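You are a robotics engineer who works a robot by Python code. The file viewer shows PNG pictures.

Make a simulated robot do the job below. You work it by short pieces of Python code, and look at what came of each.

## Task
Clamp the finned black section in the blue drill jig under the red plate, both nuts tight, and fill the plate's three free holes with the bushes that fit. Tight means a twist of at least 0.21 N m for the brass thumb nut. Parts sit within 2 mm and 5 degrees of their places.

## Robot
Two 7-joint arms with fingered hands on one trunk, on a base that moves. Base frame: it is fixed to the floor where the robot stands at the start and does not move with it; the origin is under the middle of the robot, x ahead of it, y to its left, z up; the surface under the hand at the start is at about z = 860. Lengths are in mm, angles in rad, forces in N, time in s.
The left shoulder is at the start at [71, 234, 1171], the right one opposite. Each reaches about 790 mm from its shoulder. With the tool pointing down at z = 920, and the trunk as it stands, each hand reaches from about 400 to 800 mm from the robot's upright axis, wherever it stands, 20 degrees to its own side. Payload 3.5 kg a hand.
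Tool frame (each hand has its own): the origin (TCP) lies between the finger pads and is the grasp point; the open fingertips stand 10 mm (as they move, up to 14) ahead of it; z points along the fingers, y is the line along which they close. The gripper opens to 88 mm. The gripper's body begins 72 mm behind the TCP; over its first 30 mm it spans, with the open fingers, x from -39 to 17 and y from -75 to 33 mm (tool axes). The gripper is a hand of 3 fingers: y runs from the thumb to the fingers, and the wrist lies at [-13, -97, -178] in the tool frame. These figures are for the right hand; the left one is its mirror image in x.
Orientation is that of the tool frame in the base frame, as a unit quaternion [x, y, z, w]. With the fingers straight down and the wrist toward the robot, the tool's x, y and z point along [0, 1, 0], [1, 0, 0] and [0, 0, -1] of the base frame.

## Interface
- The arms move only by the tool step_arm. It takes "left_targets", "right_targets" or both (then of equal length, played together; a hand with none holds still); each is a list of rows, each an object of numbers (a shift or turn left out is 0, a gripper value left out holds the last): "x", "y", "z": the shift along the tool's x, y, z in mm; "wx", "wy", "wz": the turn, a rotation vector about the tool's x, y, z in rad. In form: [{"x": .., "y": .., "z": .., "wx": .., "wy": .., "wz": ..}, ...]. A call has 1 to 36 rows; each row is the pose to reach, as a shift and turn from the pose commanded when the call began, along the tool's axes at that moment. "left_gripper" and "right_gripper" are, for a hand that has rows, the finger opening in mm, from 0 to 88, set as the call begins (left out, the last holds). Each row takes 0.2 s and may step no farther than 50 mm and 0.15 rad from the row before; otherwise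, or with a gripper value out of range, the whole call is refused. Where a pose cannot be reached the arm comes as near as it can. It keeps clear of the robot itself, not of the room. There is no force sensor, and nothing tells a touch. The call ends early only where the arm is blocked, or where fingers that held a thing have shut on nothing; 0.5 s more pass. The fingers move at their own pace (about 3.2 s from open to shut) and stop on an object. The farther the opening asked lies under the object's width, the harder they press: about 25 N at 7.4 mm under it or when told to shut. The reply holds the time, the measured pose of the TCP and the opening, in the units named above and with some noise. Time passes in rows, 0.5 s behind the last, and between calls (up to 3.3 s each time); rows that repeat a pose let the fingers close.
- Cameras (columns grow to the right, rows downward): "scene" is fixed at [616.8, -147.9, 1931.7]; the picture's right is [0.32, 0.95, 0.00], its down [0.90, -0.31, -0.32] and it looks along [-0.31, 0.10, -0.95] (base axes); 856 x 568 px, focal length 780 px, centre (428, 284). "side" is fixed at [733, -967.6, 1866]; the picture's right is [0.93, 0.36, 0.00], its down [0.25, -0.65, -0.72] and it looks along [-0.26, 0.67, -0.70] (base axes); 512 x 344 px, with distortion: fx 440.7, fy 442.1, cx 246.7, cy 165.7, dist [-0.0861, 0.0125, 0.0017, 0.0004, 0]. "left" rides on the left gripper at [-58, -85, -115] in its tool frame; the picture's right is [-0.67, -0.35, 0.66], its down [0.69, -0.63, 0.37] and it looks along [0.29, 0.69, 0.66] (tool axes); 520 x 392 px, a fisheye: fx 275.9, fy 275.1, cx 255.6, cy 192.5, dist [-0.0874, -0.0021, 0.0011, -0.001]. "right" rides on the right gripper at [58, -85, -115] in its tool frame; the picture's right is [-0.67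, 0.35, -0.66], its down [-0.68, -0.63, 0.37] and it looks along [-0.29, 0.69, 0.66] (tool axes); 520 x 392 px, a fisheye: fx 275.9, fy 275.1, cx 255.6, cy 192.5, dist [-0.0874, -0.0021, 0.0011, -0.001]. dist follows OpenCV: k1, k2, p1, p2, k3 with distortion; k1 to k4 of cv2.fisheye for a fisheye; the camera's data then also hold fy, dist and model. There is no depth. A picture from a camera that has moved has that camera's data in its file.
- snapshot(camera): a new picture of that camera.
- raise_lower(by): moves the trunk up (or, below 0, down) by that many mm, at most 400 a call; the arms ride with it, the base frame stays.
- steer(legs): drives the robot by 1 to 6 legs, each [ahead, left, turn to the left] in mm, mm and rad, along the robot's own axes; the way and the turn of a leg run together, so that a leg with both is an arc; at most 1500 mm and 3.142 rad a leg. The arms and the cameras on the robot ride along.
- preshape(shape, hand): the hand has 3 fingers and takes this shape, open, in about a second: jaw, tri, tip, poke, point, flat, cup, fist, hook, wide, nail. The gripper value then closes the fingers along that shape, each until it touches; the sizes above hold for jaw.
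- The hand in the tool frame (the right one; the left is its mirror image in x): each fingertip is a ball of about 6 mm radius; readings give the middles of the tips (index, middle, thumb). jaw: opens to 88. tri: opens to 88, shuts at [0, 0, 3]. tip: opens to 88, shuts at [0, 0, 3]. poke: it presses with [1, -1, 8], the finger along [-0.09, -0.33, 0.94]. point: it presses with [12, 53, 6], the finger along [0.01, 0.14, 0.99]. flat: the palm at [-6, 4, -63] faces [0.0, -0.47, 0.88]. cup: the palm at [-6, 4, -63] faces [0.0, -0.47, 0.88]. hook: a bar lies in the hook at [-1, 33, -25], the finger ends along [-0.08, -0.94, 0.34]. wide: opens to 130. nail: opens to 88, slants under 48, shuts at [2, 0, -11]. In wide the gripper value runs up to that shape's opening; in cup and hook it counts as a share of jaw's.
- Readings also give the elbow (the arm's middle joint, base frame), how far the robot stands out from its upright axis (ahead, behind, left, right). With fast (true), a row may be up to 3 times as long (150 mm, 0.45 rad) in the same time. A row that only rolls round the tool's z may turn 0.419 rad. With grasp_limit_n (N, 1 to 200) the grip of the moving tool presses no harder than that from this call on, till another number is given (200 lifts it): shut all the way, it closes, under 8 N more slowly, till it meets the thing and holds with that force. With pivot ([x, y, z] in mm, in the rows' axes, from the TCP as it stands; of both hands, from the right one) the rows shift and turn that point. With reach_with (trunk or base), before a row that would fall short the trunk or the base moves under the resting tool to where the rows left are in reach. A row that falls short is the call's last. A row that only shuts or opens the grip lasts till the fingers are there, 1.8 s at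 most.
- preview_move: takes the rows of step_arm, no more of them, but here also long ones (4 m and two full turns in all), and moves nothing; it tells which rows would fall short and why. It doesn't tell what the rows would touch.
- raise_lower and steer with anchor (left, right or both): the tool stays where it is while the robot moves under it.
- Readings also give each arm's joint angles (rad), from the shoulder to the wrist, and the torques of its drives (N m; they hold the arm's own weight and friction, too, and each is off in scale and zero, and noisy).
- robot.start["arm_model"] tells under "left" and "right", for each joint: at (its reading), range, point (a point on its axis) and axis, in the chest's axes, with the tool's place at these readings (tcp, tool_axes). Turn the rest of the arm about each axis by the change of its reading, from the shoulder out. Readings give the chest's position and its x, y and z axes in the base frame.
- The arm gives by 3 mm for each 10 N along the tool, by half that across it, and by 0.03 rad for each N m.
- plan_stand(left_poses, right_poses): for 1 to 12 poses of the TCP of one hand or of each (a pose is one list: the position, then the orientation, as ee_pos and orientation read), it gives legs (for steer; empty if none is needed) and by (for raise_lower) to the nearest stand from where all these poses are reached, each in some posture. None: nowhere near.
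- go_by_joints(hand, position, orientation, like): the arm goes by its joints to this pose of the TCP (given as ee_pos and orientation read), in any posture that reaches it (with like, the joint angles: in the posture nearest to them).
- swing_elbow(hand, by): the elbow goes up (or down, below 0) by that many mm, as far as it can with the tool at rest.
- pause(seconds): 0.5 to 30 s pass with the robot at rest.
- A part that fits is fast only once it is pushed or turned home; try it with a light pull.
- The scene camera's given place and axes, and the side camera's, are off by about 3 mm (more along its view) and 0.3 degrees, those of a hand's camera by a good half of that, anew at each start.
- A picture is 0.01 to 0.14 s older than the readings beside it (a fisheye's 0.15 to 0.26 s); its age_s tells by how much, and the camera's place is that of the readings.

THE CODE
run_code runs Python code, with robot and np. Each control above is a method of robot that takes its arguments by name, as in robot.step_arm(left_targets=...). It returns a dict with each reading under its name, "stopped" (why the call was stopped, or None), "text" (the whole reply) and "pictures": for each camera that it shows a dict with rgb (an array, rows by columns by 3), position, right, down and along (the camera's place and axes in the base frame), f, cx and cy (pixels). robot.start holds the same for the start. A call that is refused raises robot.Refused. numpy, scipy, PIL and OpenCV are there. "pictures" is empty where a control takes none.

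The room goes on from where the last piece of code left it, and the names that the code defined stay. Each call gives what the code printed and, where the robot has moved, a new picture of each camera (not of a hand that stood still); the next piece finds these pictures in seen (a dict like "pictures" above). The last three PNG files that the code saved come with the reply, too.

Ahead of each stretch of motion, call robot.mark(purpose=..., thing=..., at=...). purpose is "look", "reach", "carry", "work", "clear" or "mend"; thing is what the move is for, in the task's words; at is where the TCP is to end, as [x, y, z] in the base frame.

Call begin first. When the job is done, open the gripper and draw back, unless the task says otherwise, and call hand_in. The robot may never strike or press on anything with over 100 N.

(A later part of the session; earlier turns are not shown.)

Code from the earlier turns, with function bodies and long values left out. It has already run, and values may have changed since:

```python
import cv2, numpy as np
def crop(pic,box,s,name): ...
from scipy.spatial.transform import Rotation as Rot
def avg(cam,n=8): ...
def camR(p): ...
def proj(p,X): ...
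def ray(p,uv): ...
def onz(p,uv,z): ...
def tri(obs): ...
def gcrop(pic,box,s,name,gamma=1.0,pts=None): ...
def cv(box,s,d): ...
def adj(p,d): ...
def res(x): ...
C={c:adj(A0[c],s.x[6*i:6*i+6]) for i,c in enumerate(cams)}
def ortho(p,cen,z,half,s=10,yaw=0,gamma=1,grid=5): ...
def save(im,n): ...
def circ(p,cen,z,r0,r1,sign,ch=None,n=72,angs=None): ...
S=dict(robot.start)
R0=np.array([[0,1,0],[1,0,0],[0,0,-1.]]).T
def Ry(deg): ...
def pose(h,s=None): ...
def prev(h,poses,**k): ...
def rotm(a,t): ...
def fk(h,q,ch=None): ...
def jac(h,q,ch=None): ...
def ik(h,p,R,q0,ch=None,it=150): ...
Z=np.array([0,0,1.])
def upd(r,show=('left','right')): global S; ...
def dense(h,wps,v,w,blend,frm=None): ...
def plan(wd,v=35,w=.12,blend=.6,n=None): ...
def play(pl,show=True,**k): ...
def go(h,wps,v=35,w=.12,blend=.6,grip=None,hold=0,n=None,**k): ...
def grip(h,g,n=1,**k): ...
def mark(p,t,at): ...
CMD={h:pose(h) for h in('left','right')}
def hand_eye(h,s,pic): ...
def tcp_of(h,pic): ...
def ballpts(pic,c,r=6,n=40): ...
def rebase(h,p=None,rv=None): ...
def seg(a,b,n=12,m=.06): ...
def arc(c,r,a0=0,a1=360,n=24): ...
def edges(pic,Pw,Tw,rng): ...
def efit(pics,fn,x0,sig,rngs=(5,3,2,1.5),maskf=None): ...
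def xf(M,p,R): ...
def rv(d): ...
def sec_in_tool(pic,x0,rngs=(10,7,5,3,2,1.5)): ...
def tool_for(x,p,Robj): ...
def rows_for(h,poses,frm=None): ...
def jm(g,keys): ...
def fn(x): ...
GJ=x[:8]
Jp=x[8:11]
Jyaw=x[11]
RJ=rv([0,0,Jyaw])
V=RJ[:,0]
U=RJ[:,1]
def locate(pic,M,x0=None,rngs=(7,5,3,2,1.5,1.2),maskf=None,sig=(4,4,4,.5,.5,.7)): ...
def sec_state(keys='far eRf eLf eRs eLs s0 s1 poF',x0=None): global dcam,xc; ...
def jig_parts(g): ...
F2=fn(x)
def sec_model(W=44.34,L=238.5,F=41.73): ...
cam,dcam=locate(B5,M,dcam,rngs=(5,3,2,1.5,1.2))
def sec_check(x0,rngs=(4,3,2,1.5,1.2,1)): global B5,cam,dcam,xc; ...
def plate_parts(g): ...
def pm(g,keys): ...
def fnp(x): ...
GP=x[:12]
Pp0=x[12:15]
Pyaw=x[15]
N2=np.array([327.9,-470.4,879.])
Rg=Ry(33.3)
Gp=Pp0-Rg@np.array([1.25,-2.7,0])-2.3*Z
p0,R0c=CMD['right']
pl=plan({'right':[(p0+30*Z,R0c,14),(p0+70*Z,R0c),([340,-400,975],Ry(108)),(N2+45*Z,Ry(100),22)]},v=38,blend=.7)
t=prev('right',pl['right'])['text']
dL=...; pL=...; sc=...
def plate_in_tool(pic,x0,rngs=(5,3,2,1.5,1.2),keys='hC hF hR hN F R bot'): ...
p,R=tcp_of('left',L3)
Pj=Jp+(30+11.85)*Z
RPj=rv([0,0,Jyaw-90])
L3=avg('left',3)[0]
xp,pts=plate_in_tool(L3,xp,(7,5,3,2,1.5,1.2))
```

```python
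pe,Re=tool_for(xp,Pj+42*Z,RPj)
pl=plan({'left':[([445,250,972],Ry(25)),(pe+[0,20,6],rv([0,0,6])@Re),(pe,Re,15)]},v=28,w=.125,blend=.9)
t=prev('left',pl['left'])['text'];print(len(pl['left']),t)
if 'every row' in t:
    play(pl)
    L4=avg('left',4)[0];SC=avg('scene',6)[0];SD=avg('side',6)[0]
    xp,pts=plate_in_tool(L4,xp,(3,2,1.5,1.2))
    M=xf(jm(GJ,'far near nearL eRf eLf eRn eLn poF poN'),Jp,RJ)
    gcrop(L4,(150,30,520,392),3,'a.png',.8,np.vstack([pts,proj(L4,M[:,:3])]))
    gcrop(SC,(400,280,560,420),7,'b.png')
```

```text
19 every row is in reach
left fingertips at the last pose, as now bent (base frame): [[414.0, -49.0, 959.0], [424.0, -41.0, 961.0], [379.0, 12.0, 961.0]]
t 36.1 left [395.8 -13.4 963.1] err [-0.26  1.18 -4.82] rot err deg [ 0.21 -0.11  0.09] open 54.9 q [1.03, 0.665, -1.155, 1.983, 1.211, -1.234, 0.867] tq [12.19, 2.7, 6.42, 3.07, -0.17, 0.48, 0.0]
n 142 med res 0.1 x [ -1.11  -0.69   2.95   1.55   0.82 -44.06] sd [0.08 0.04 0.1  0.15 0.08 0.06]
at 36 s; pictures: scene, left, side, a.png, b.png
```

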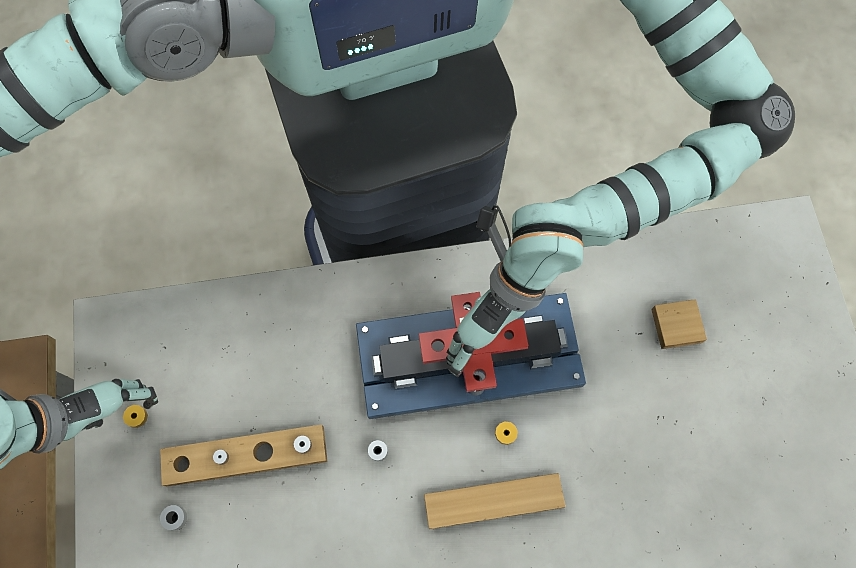

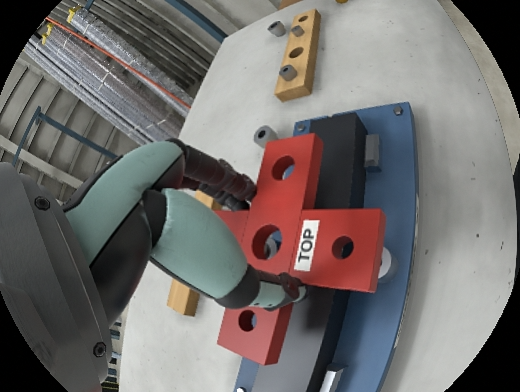

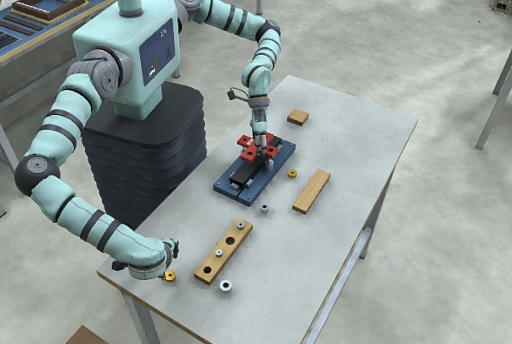

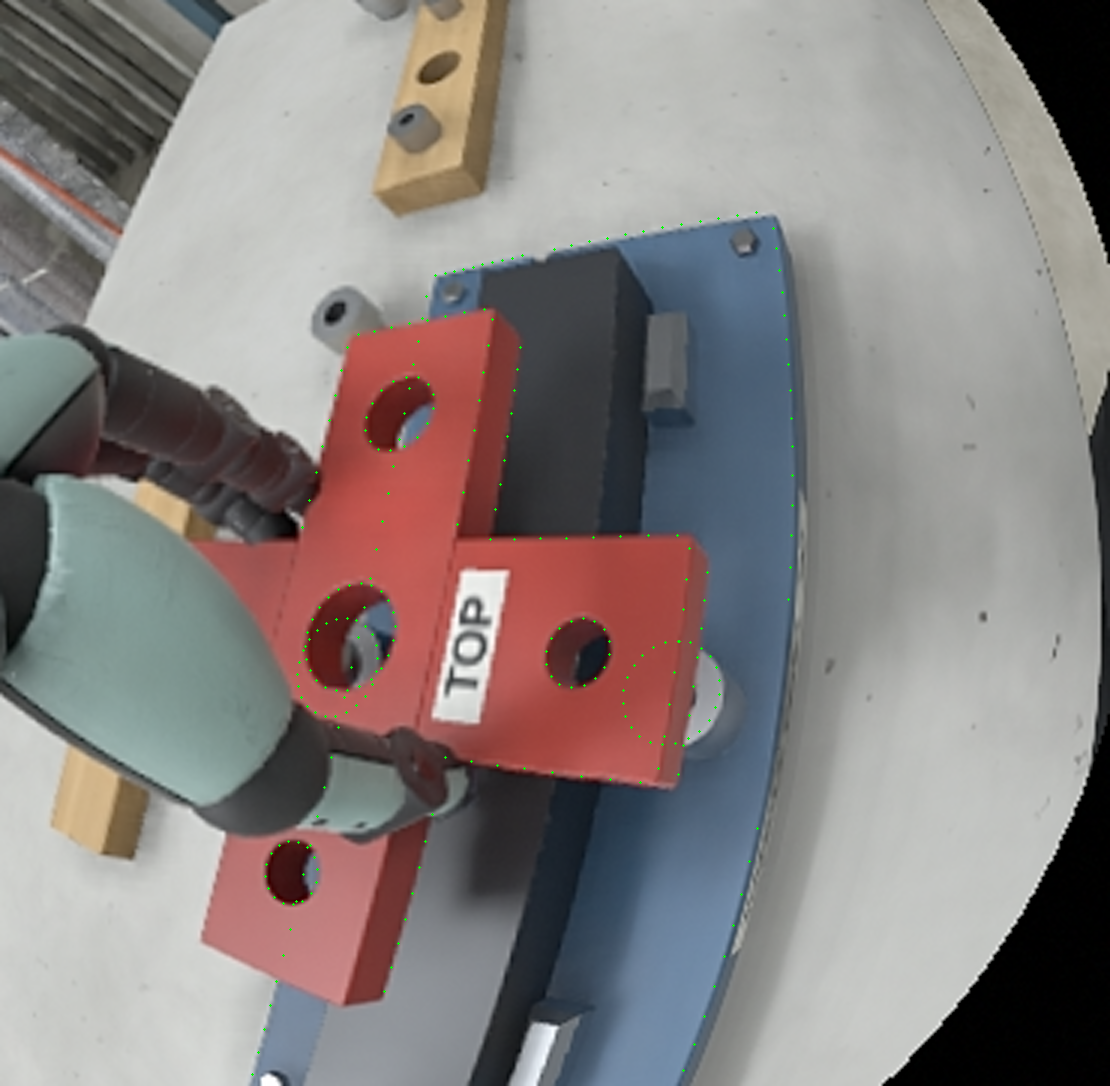

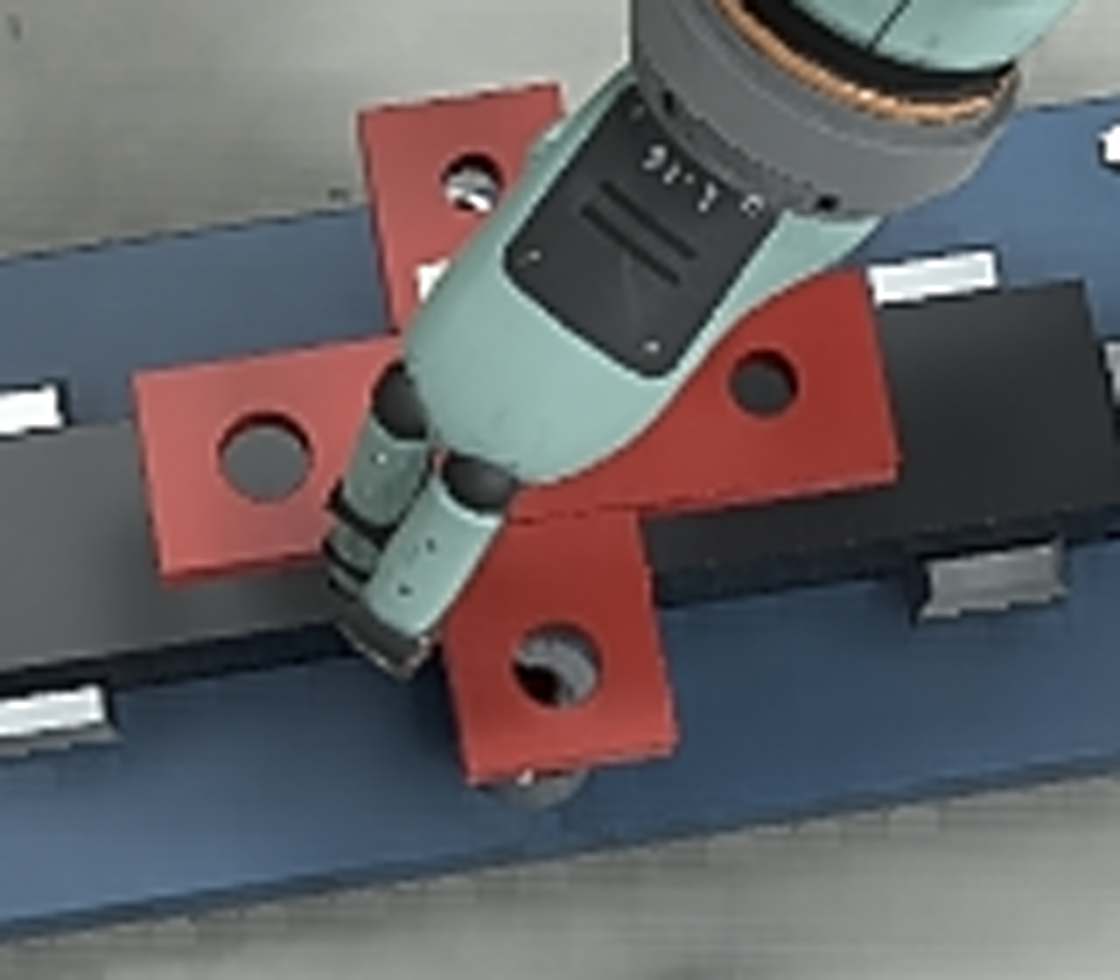

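```python
HP=29.75;DS=45.72
stF=Jp+DS*V+HP*Z;stN=Jp-DS*V+HP*Z
cs={**C['scene'],'f32':sc['f32']}
Mp=np.vstack([arc(stF,13.7),arc(stN,11.2)])
cs,d=locate(cs,Mp,None,(2,1.5,1.2),sig=(3,3,.01,.001,.001,.3))
CS={k:v for k,v in cs.items() if k not in('f32','rgb')}
def scene(n=6):
    a=avg('scene',n)[0];return {**CS,'f32':a['f32'],'rgb':a['rgb']}
w,l=22.17,119.25
Mtop=np.vstack([seg((-w,l,0),(w,l,0)),seg((-w,-l,0),(w,-l,0)),seg((w,-75,0),(w,75,0),30),seg((-w,-75,0),(-w,75,0),30)])
xs=efit(None,lambda x:[(cs,xf(Mtop,Jp+RJ@[x[0],x[1],30],rv([0,0,x[2]])@RJ))],[1,-.5,0],[3,3,1],(2,1.5,1.2))
Sp=Jp+RJ@[xs[0],xs[1],30];RSs=rv([0,0,xs[2]])@RJ
# stud tops from the right camera close-up
for nm,st,uv in(('F',stF,(585/3,20+783/3)),('N',stN,(824/3,20+381/3))):
    d=ray(cam,uv)[0];t=((st-cam['position'])[:2]@d[:2])/(d[:2]@d[:2]);print(nm,cam['position']+t*d-st)
print(circ(cam,stF,stF[2],5,10,1,angs=(-150,20)),circ(cam,stN,stN[2],3,8,1,angs=(-100,50)))
def jigL():
    a,b=65.6,148.6
    return np.vstack([xf(np.vstack([seg((-a,-b,0),(-a,-40,0),16),seg((-a,40,0),(-a,90,0),8),seg((-a,-b,0),(-10,-b,0),12),seg((40,-b,0),(a,-b,0),6),seg((a,-b,0),(a,-122,0),5),seg((a,100,0),(a,135,0),8)]),Jp,RJ),
      xf(np.vstack([seg((-w,-l,0),(-w,-35,0),14),seg((-w,30,0),(-w,85,0),12),seg((w,-l,0),(w,-102,0),5),seg((w,80,0),(w,95,0),4)]),Sp,RSs),arc(stN,11.05,110,220,14)])
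def plate_state(x0=None,rng=(4,3,2,1.5,1.2)):
    global xp,dL
    L=avg('left',4)[0];s_=scene()
    xp,pts=plate_in_tool(L,xp,(3,2,1.5,1.2))
    ML=jigL();Mh=pm(GP,'hN hF hR hL')
    def pl_(x):
        c=adj(L,np.r_[x[:3],np.radians(x[3:])]);p,R=tcp_of('left',c);Rb=R@R0.T;return c,p,R,p+Rb@xp[:3],Rb@rv(xp[3:])
    c,x=locate(L,ML,x0,rng)
    def rep(x):
        c,p,R,pp,Rp=pl_(x);print('plate',RJ.T@(pp-Pj),np.degrees(Rot.from_matrix(RJ.T@Rp@RPj.T@RJ).as_rotvec()))
    rep(x)
    def f(x):
        c,p,R,pp,Rp=pl_(x);return [(c,ML),(s_,xf(Mh,pp,Rp))]
    dL=efit(None,f,x,(4,4,4,.5,.5,.7),(2,1.5,1.2));rep(dL)
    c,p,R,pp,Rp=pl_(dL);print('tcp',p,p-CMD['left'][0],np.degrees(Rot.from_matrix(R@CMD['left'][1].T).as_rotvec()))
    gcrop(L,(150,30,520,392),3,'a.png',.8,np.vstack([pts,proj(c,ML[:,:3])]))
    gcrop(s_,(400,280,560,420),7,'b.png',1,proj(s_,xf(Mh,pp,Rp)[:,:3]))
    return p,R
p,R=plate_state()
```

```text
n 48 med res 0.09 x [ 0.15 -0.69 -0.   -0.   -0.   -0.05] sd [0.28 0.44 0.01 0.   0.   0.11]
n 83 med res 0.11 x [ 1.38 -0.49 -0.06] sd [0.07 0.13 0.09]
F [ 0.19  0.17 18.84]
N [-0.29 -0.7  20.25]
(array([440.29, -22.33]), np.float64(15.38), 0.09) (array([349.7 ,  -6.37]), np.float64(9.5), 0.13)
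n 142 med res 0.1 x [ -1.11  -0.68   2.94   1.53   0.82 -44.07] sd [0.08 0.04 0.1  0.15 0.08 0.05]
n 98 med res 0.16 x [ 3.21 -2.09  5.04  0.54  1.12  0.48] sd [0.32 0.33 0.33 0.09 0.11 0.05]
plate [ 2.02  1.6  41.17] [ 0.88  1.17 -0.06]
n 162 med res 0.21 x [ 4.69 -3.53  5.06  0.79  1.53  0.46] sd [0.28 0.3  0.37 0.09 0.1  0.05]
plate [ 2.81  0.77 40.37] [ 1.05  1.62 -0.08]
tcp [398.91 -14.79 965.93] [ 2.85 -0.21 -1.99] [0.9  1.53 0.58]
at 36 s; pictures: a.png, b.png
```

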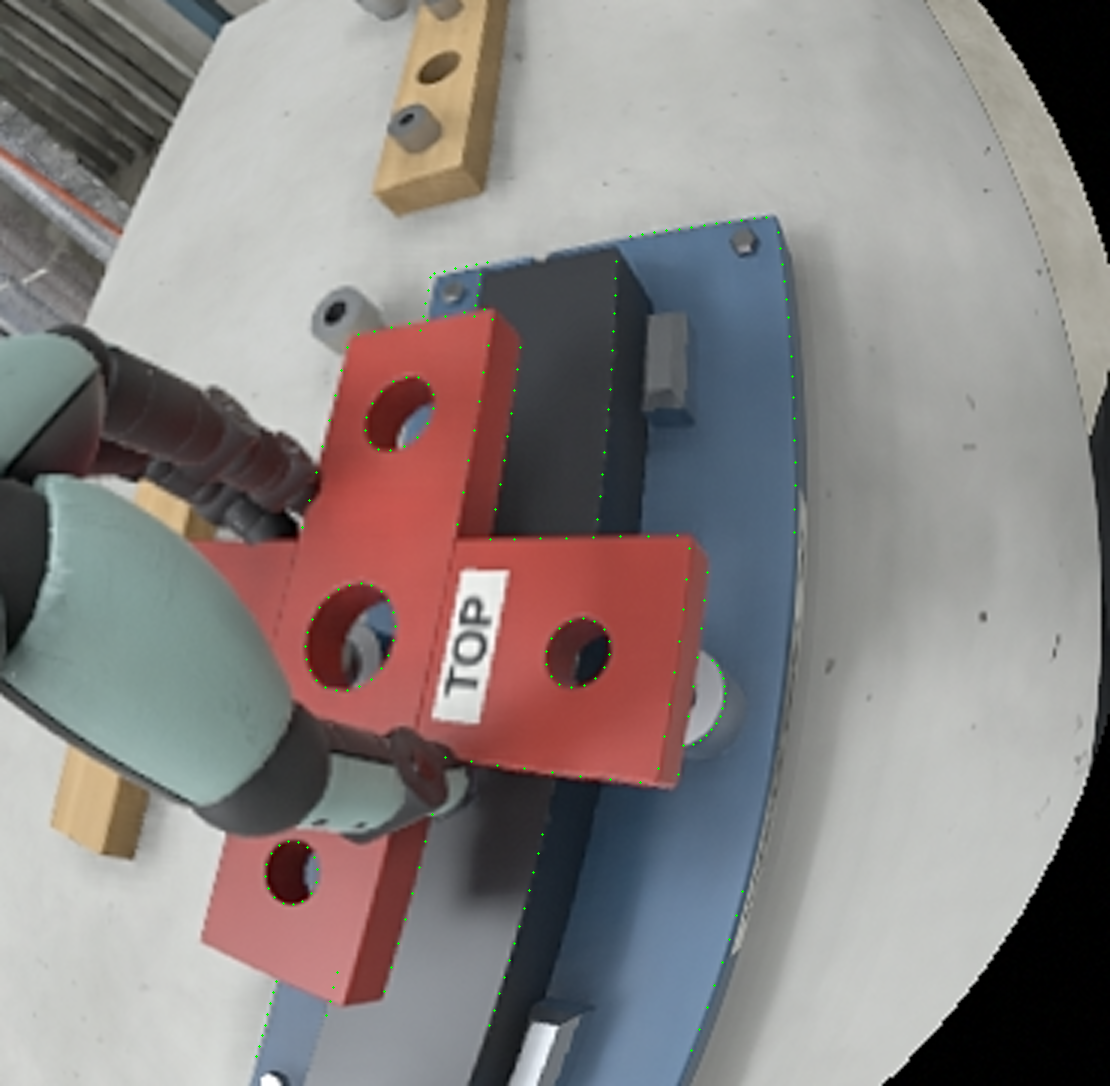

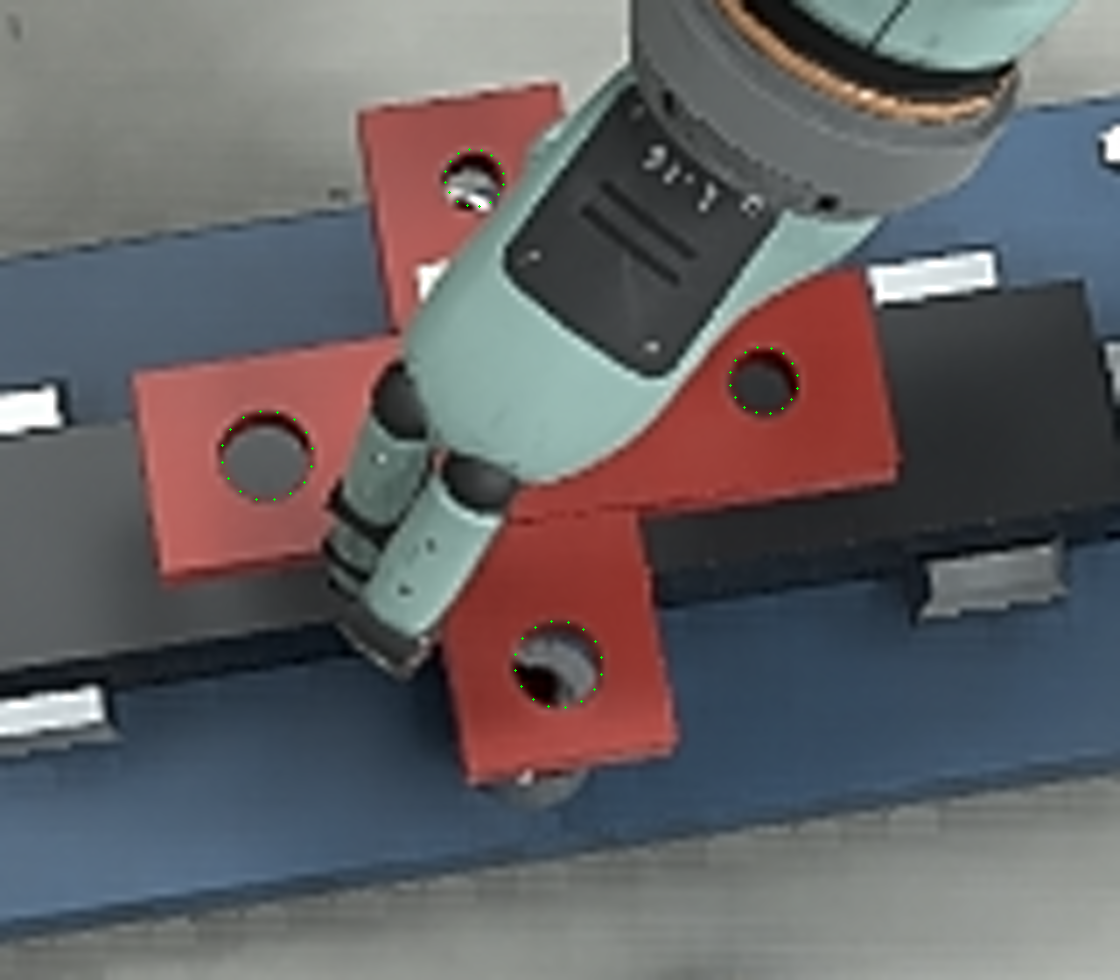

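```python
def jigL():
    a,b=65.6,148.6
    return np.vstack([xf(np.vstack([seg((-a,-b,0),(-10,-b,0),12),seg((40,-b,0),(a,-b,0),6),seg((a,-b,0),(a,-122,0),5),seg((a,100,0),(a,135,0),8)]),Jp,RJ),
      xf(np.vstack([seg((-w,-l,0),(-w,-35,0),14),seg((-w,30,0),(-w,85,0),12),seg((w,-l,0),(w,-102,0),5),seg((w,80,0),(w,95,0),4)]),Sp,RSs),arc(stN,11.05,110,220,14)])
def plate_state(x0=None,rng=(4,3,2,1.5,1.2),sg=(4,4,4,.2,.2,.4)):
    global xp,dL
    L=avg('left',4)[0];s_=scene()
    xp,pts=plate_in_tool(L,xp,(3,2,1.5,1.2))
    ML=jigL();Mh=pm(GP,'hN hF hR hL')
    def pl_(x):
        c=adj(L,np.r_[x[:3],np.radians(x[3:])]);p,R=tcp_of('left',c);Rb=R@R0.T;return c,p,R,p+Rb@xp[:3],Rb@rv(xp[3:])
    c,x=locate(L,ML,x0,rng,sig=sg)
    def rep(x):
        c,p,R,pp,Rp=pl_(x);print('plate',RJ.T@(pp-Pj),np.degrees(Rot.from_matrix(RJ.T@Rp@RPj.T@RJ).as_rotvec()))
    rep(x)
    c,p,R,pp,Rp=pl_(x)
    y=efit(None,lambda y:[(s_,xf(Mh,pp+RJ@[y[0],y[1],0],rv([0,0,y[2]])@Rp))],[0,0,0],[3,3,1],(2.5,2,1.5,1.2))
    dL=x;p=p+RJ@[y[0],y[1],0];pp=pp+RJ@[y[0],y[1],0];R=rv([0,0,y[2]*.7])@R
    print('with scene',RJ.T@(pp-Pj),'tcp',p,p-CMD['left'][0],np.degrees(Rot.from_matrix(R@CMD['left'][1].T).as_rotvec()))
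    gcrop(L,(150,30,520,392),3,'a.png',.8,np.vstack([pts,proj(c,ML[:,:3])]))
    gcrop(s_,(400,280,560,420),7,'b.png',1,proj(s_,xf(Mh,pp,Rp)[:,:3]))
    return p,R
p,R=plate_state([2,-1,2,0,0,0])
```

```text
n 142 med res 0.1 x [ -1.11  -0.69   2.95   1.52   0.83 -44.07] sd [0.07 0.04 0.09 0.15 0.08 0.05]
n 77 med res 0.13 x [ 2.74 -0.72  2.59  0.02  0.69  0.36] sd [0.31 0.4  0.5  0.11 0.1  0.07]
plate [ 2.3   1.8  39.75] [ 0.45  0.66 -0.18]
n 64 med res 0.11 x [ 0.69 -1.06  0.05] sd [0.09 0.09 0.11]
with scene [ 2.99  0.73 39.75] tcp [399.12 -14.9  965.32] [ 3.06 -0.32 -2.6 ] [0.13 0.69 0.51]
at 36 s; pictures: a.png, b.png
```

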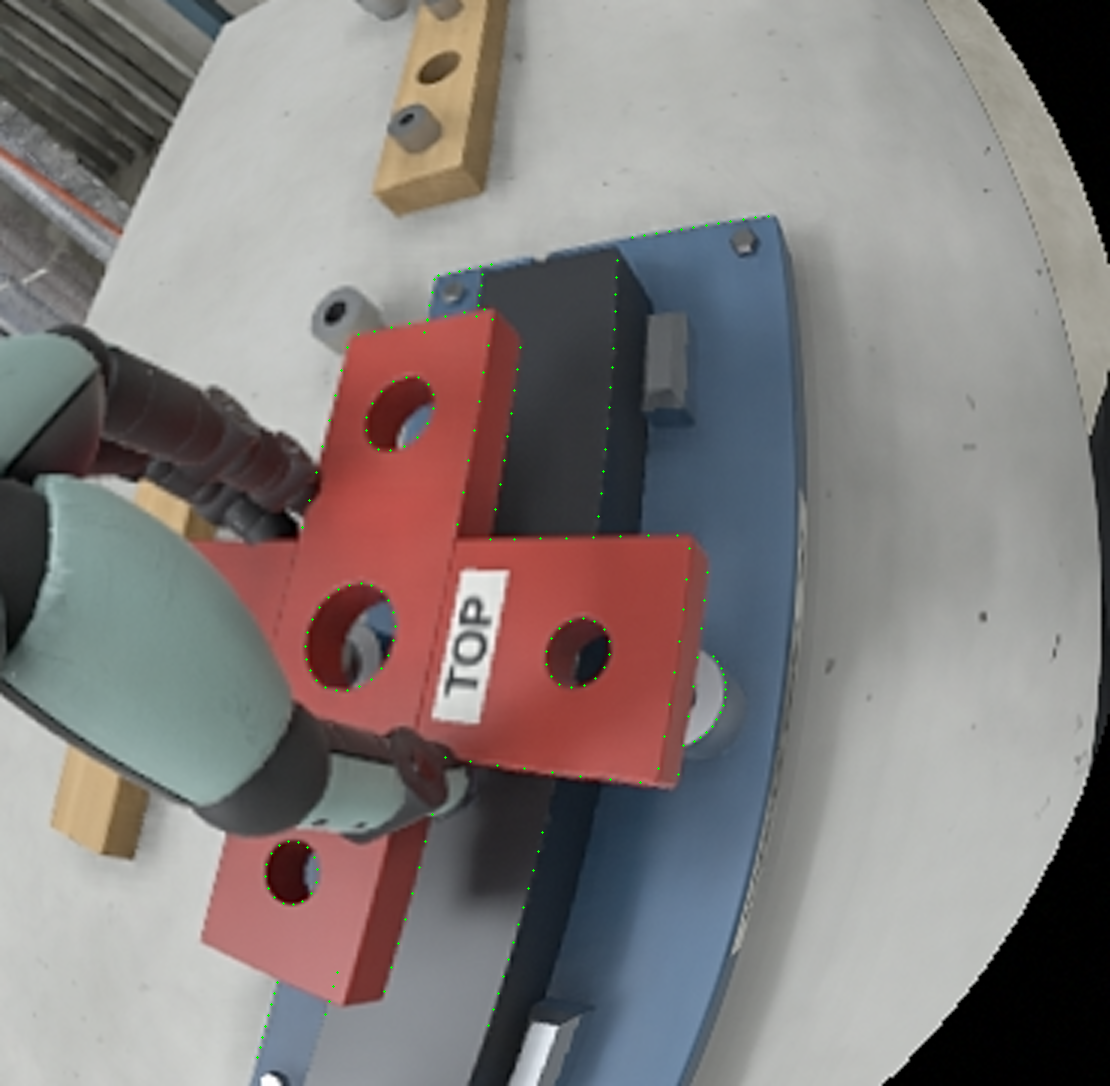

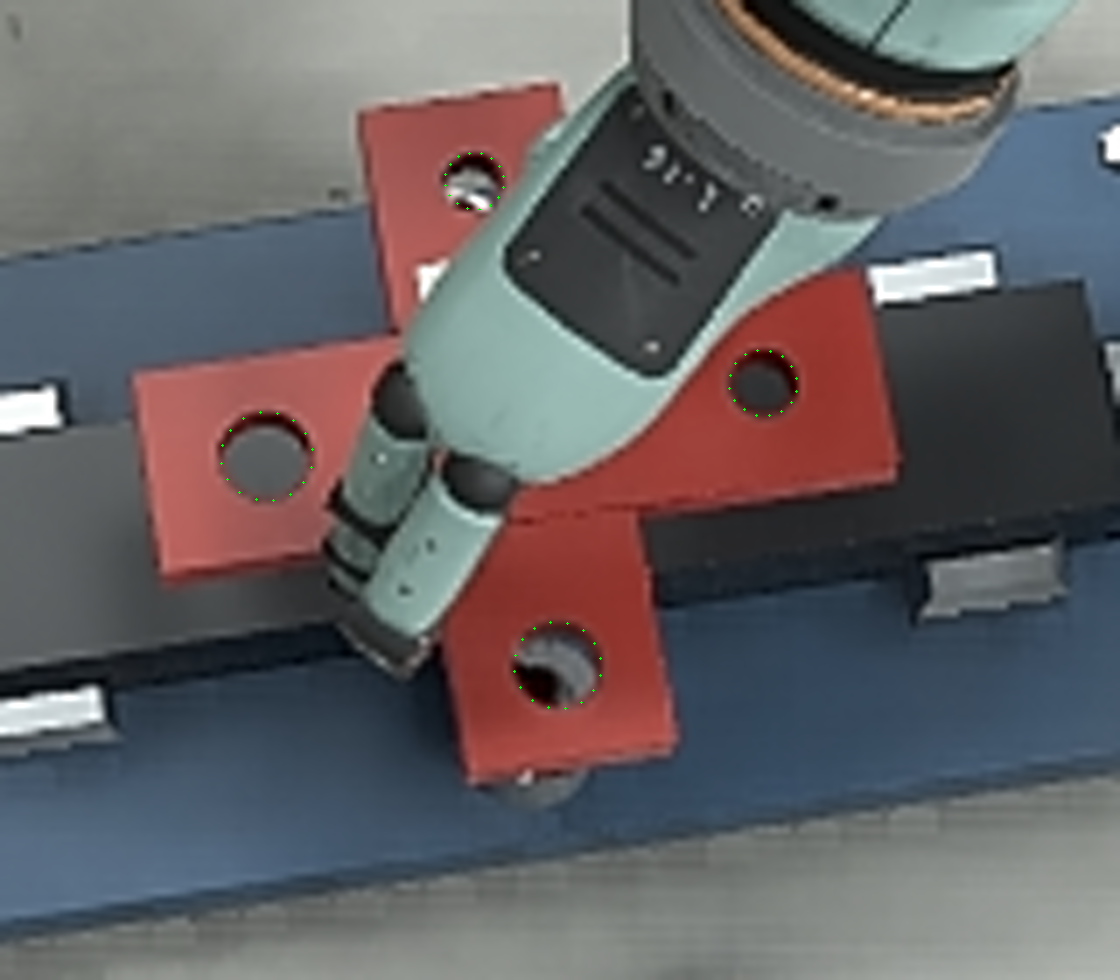

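```python
CMD['left']=(p-.15*V,rv([0,-.35,0])@R)
go('left',[tool_for(xp,Pj+23*Z,RPj)],v=6,blend=.5)
p,R=plate_state(dL*np.array([1,1,1,0,0,.5]))
```

```text
t 37.6 left [394.8 -14.3 946.9] err [-1.28  0.81 -1.69] rot err deg [-0.01 -0.42 -0.55] open 54.9 q [0.988, 0.653, -1.166, 1.969, 1.154, -1.199, 0.85] tq [12.16, 2.48, 6.22, 2.97, -0.09, 0.46, 0.0]
n 142 med res 0.1 x [ -1.13  -0.95   2.85   1.62   0.64 -43.05] sd [0.08 0.04 0.1  0.14 0.08 0.05]
n 74 med res 0.11 x [ 1.28 -3.21  2.11 -0.12  0.06  0.02] sd [0.21 0.46 0.49 0.09 0.09 0.06]
plate [-0.49 -1.79 22.91] [-0.14 -0.52  0.51]
n 64 med res 0.1 x [ 0.54  0.87 -0.01] sd [0.09 0.09 0.1 ]
with scene [ 0.05 -0.92 22.91] tcp [396.22 -15.91 948.59] [ 0.14 -0.8   0.  ] [-0.09 -0.36 -0.51]
at 38 s; pictures: scene, left, side, a.png, b.png
```

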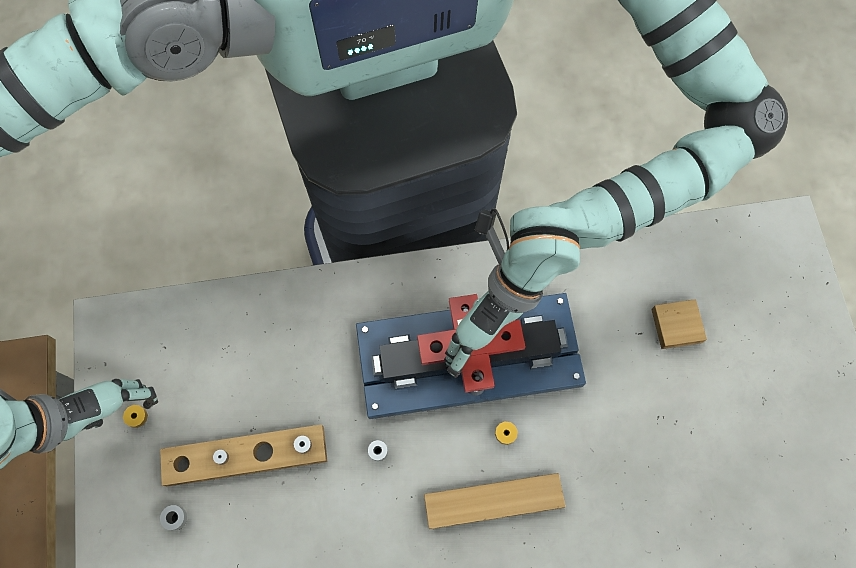

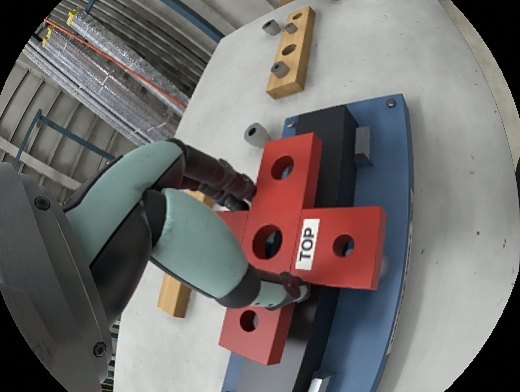

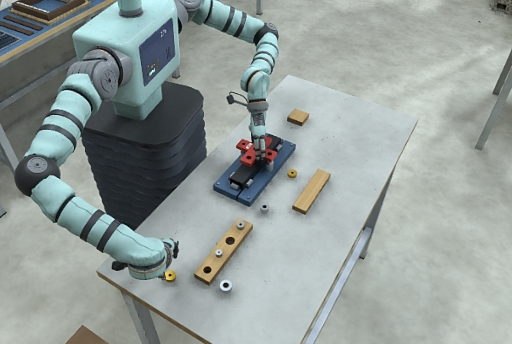

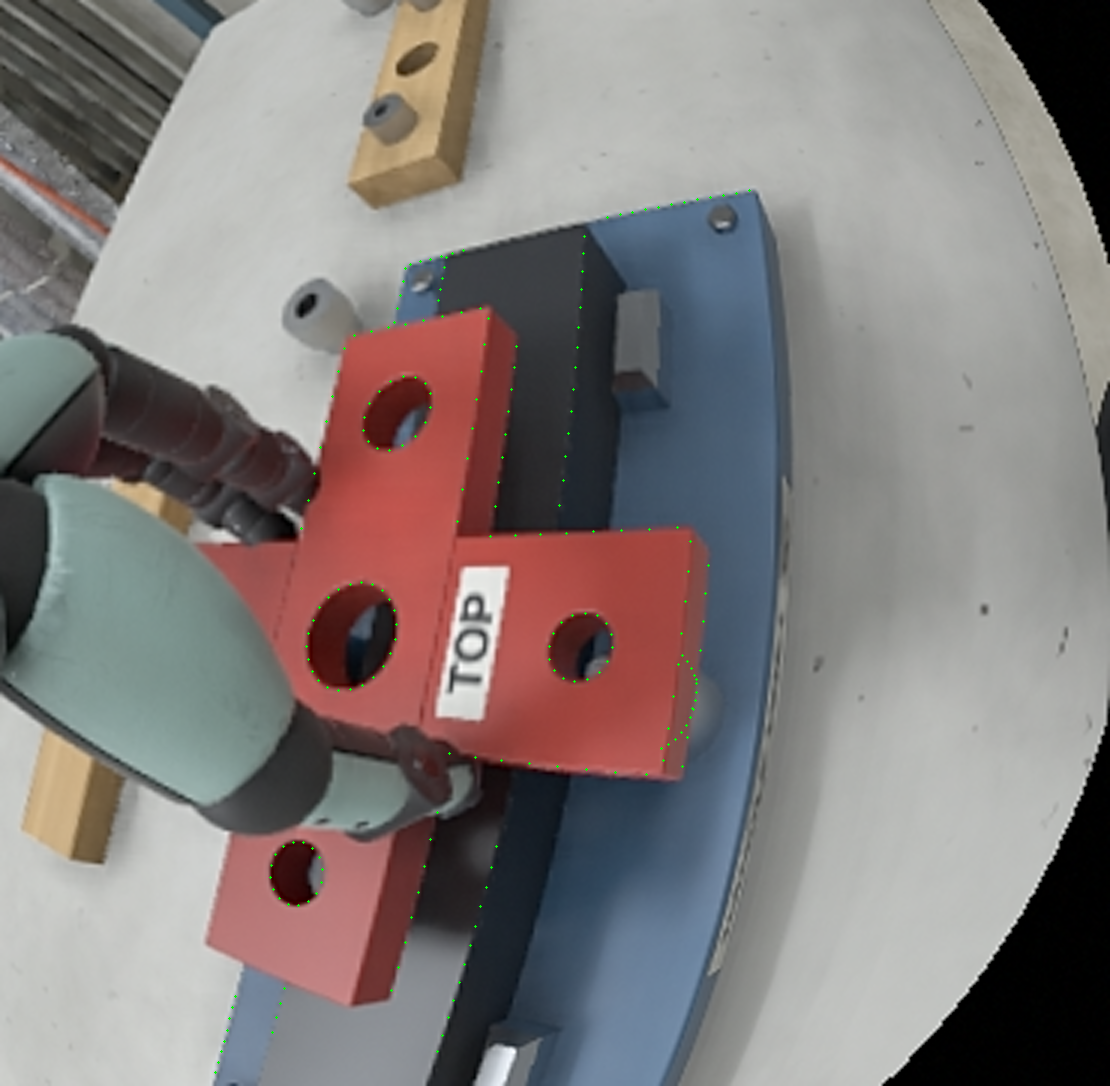

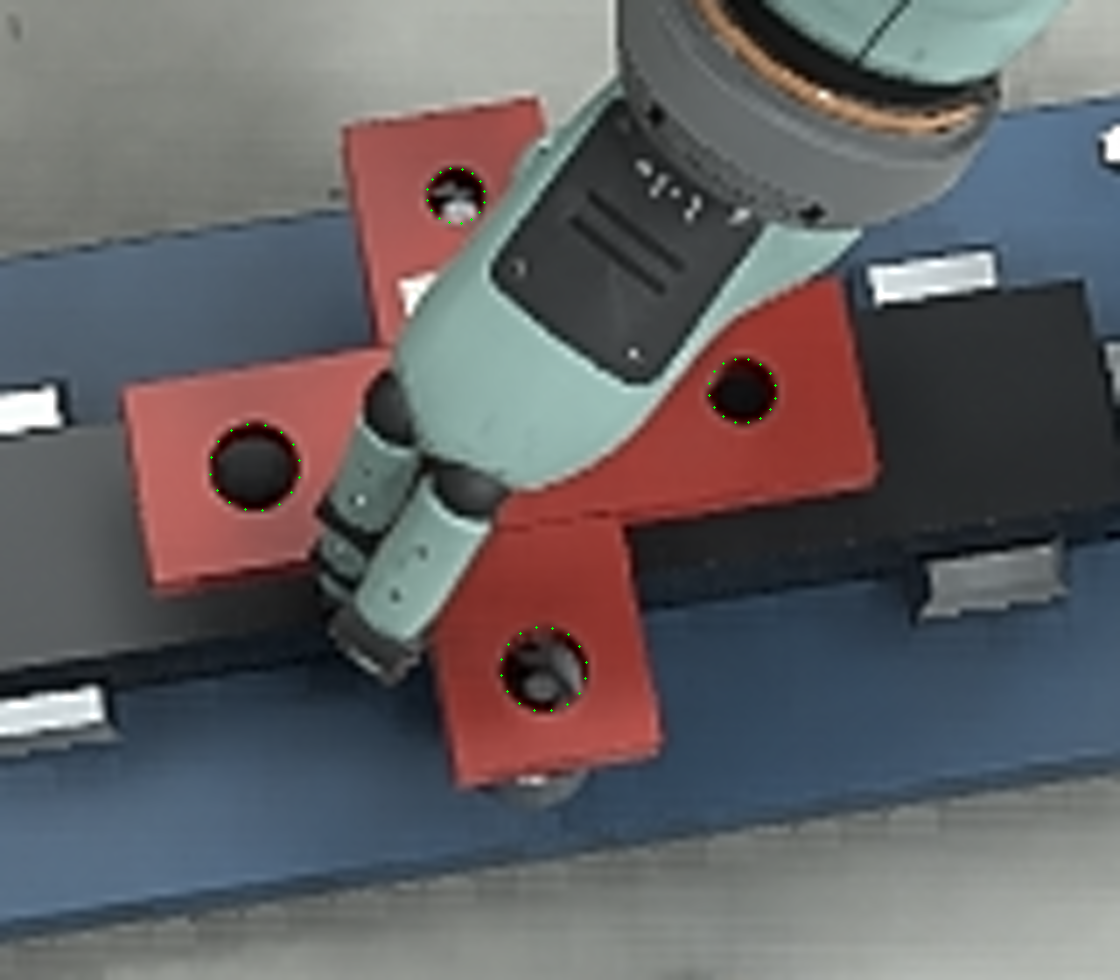

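```python
CMD['left']=(p-.15*U,rv([0,.2,0])@R)
def jigL():
    a,b=65.6,148.6
    return np.vstack([xf(np.vstack([seg((-a,-b,0),(-15,-b,0),12),seg((50,-b,0),(a,-b,0),6),seg((a,-b,0),(a,-122,0),5),seg((a,100,0),(a,130,0),8)]),Jp,RJ),
      xf(np.vstack([seg((-w,-l,0),(-w,-35,0),14),seg((-w,30,0),(-w,80,0),12),seg((w,-l,0),(w,-102,0),5),seg((w,80,0),(w,92,0),4)]),Sp,RSs)])
go('left',[(*tool_for(xp,Pj+22*Z,RPj),1.5),tool_for(xp,Pj+12*Z,RPj)],v=3.5,blend=.4)
p,R=plate_state(dL)
```

```text
t 39.1 left [393.9 -13.9 936.1] err [-2.4   1.1  -1.57] rot err deg [ 0.03 -0.02 -0.01] open 54.8 q [0.974, 0.648, -1.176, 1.944, 1.148, -1.175, 0.815] tq [12.15, 2.49, 6.23, 3.27, -0.09, 0.45, 0.01]
n 142 med res 0.1 x [ -1.13  -0.83   2.86   1.54   0.56 -43.47] sd [0.08 0.04 0.1  0.16 0.08 0.05]
n 64 med res 0.1 x [ 1.11 -2.58 -0.13 -0.01 -0.1   0.06] sd [0.29 1.33 0.81 0.12 0.15 0.11]
plate [-0.34 -1.24 10.87] [-0.14 -0.04 -0.43]
n 62 med res 0.1 x [ 0.07  1.69 -0.13] sd [0.09 0.1  0.11]
with scene [-0.27  0.45 10.87] tcp [396.01 -14.57 936.54] [-0.3   0.43 -1.13] [-0.05 -0.07 -0.1 ]
at 39 s; pictures: scene, left, side, a.png, b.png
```

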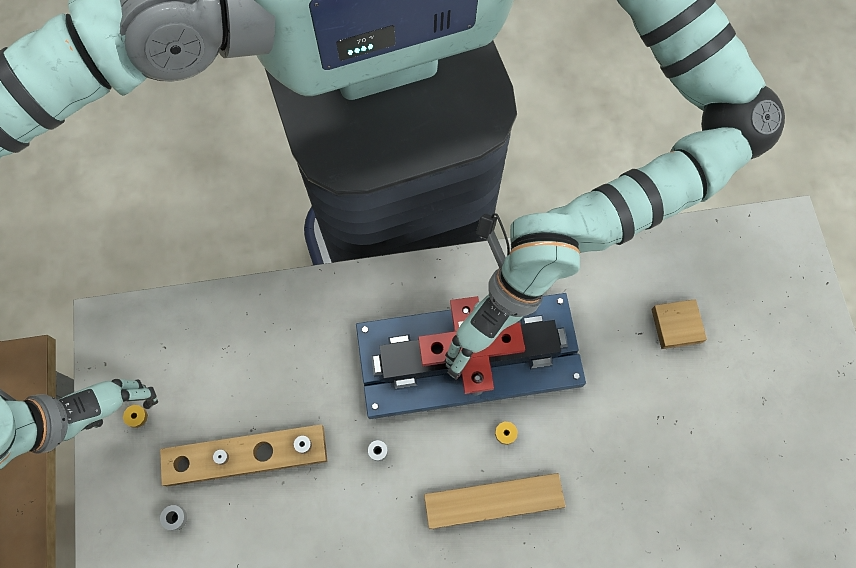

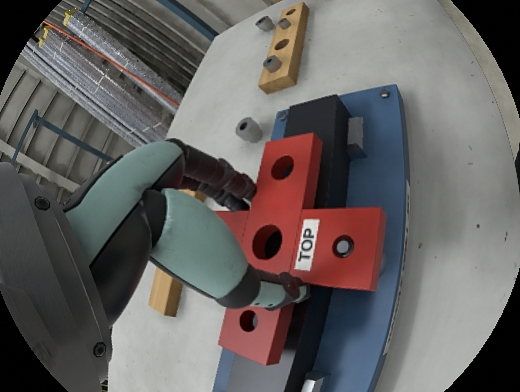

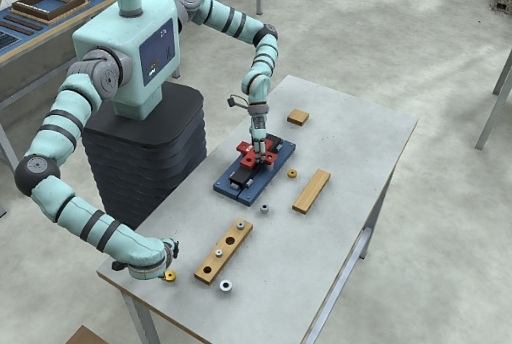

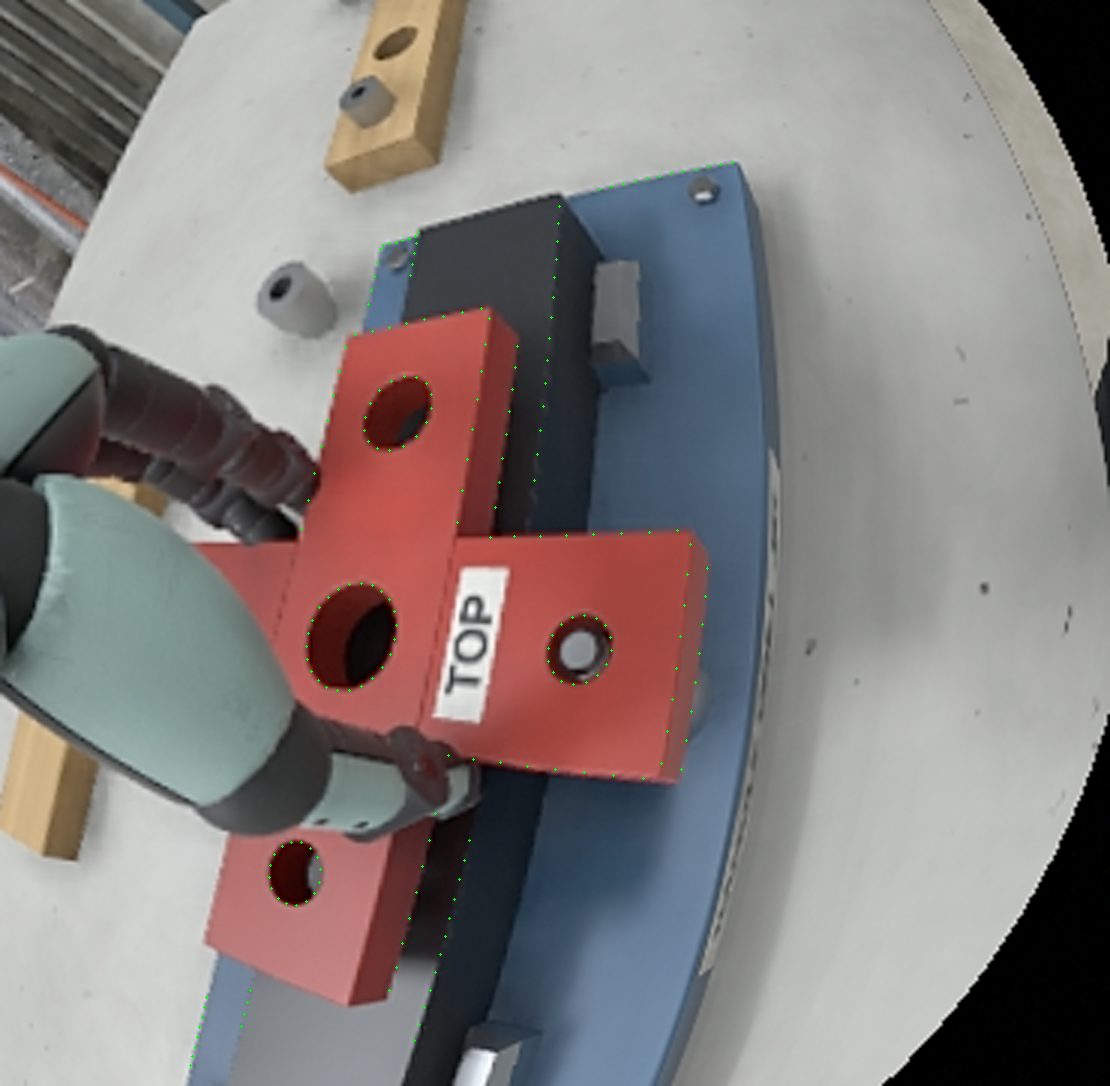

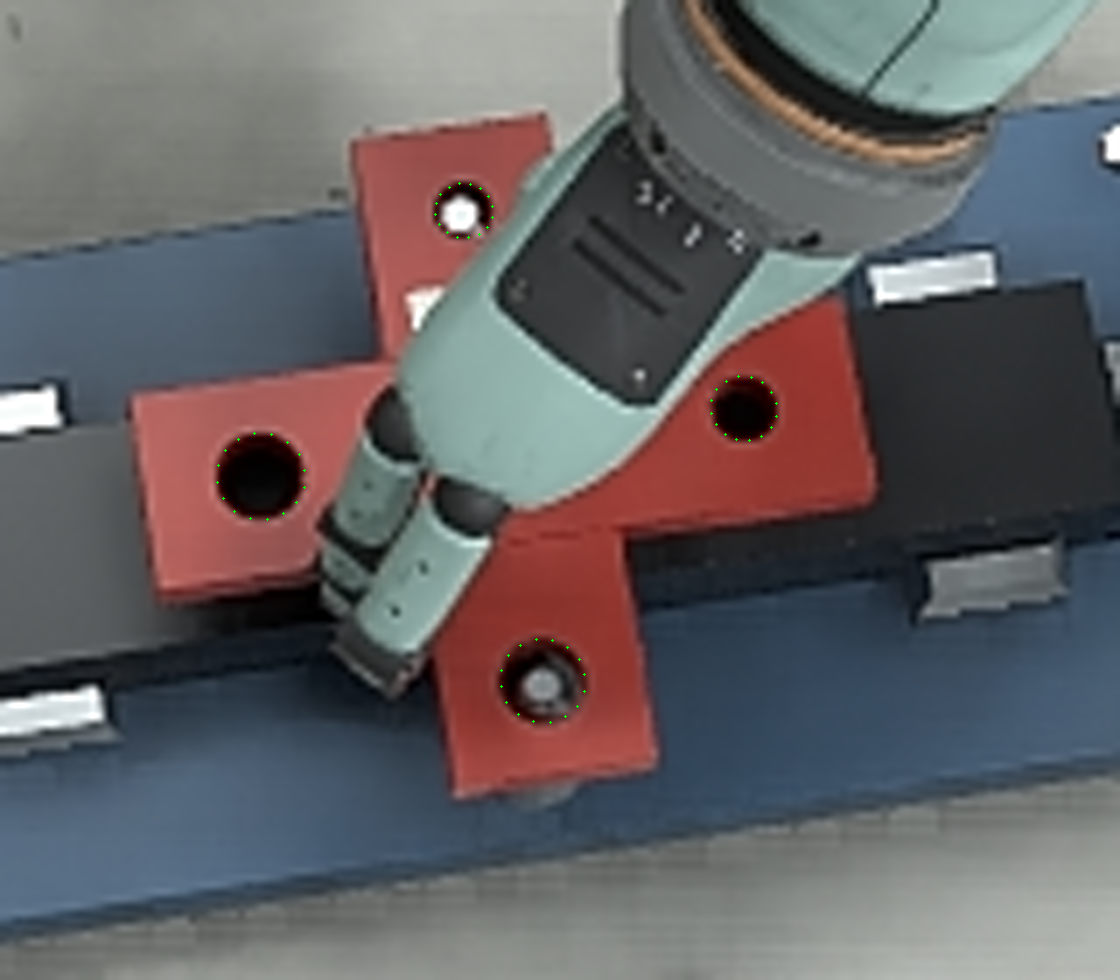

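```python
p0,R0c=CMD['left']
go('left',[(p0-12.7*Z-.2*U+.2*V,rv([0,0,.3])@R0c)],v=3.5,blend=.4);print(S['left_fingertips'])
p,R=plate_state(dL)
```

```text
t 40.6 left [393.7 -14.3 923.8] err [-2.76  0.93 -1.17] rot err deg [0.2  0.27 0.26] open 54.8 q [0.955, 0.634, -1.183, 1.923, 1.119, -1.161, 0.812] tq [10.49, 2.84, 4.85, 2.93, 0.12, 0.08, 0.01]
[[-4.5, 38.9, 5.6], [9.1, 38.3, 2.7], [-0.6, -31.2, 2.6]]
n 139 med res 0.11 x [ -1.11  -0.72   3.1    1.71   0.69 -43.73] sd [0.07 0.04 0.09 0.16 0.08 0.05]
n 56 med res 0.09 x [-3.39  7.29  7.43  0.06 -0.11  0.1 ] sd [0.26 1.43 0.81 0.12 0.13 0.12]
plate [-6.79  6.98  7.44] [ 0.2   0.01 -0.04]
n 38 med res 0.45 x [-1.67  3.72 -0.13] sd [0.18 0.2  0.21]
with scene [-8.46 10.7   7.44] tcp [389.68  -3.05 932.87] [-6.79 12.17  7.9 ] [0.15 0.06 0.24]
at 41 s; pictures: scene, left, side, a.png, b.png
```

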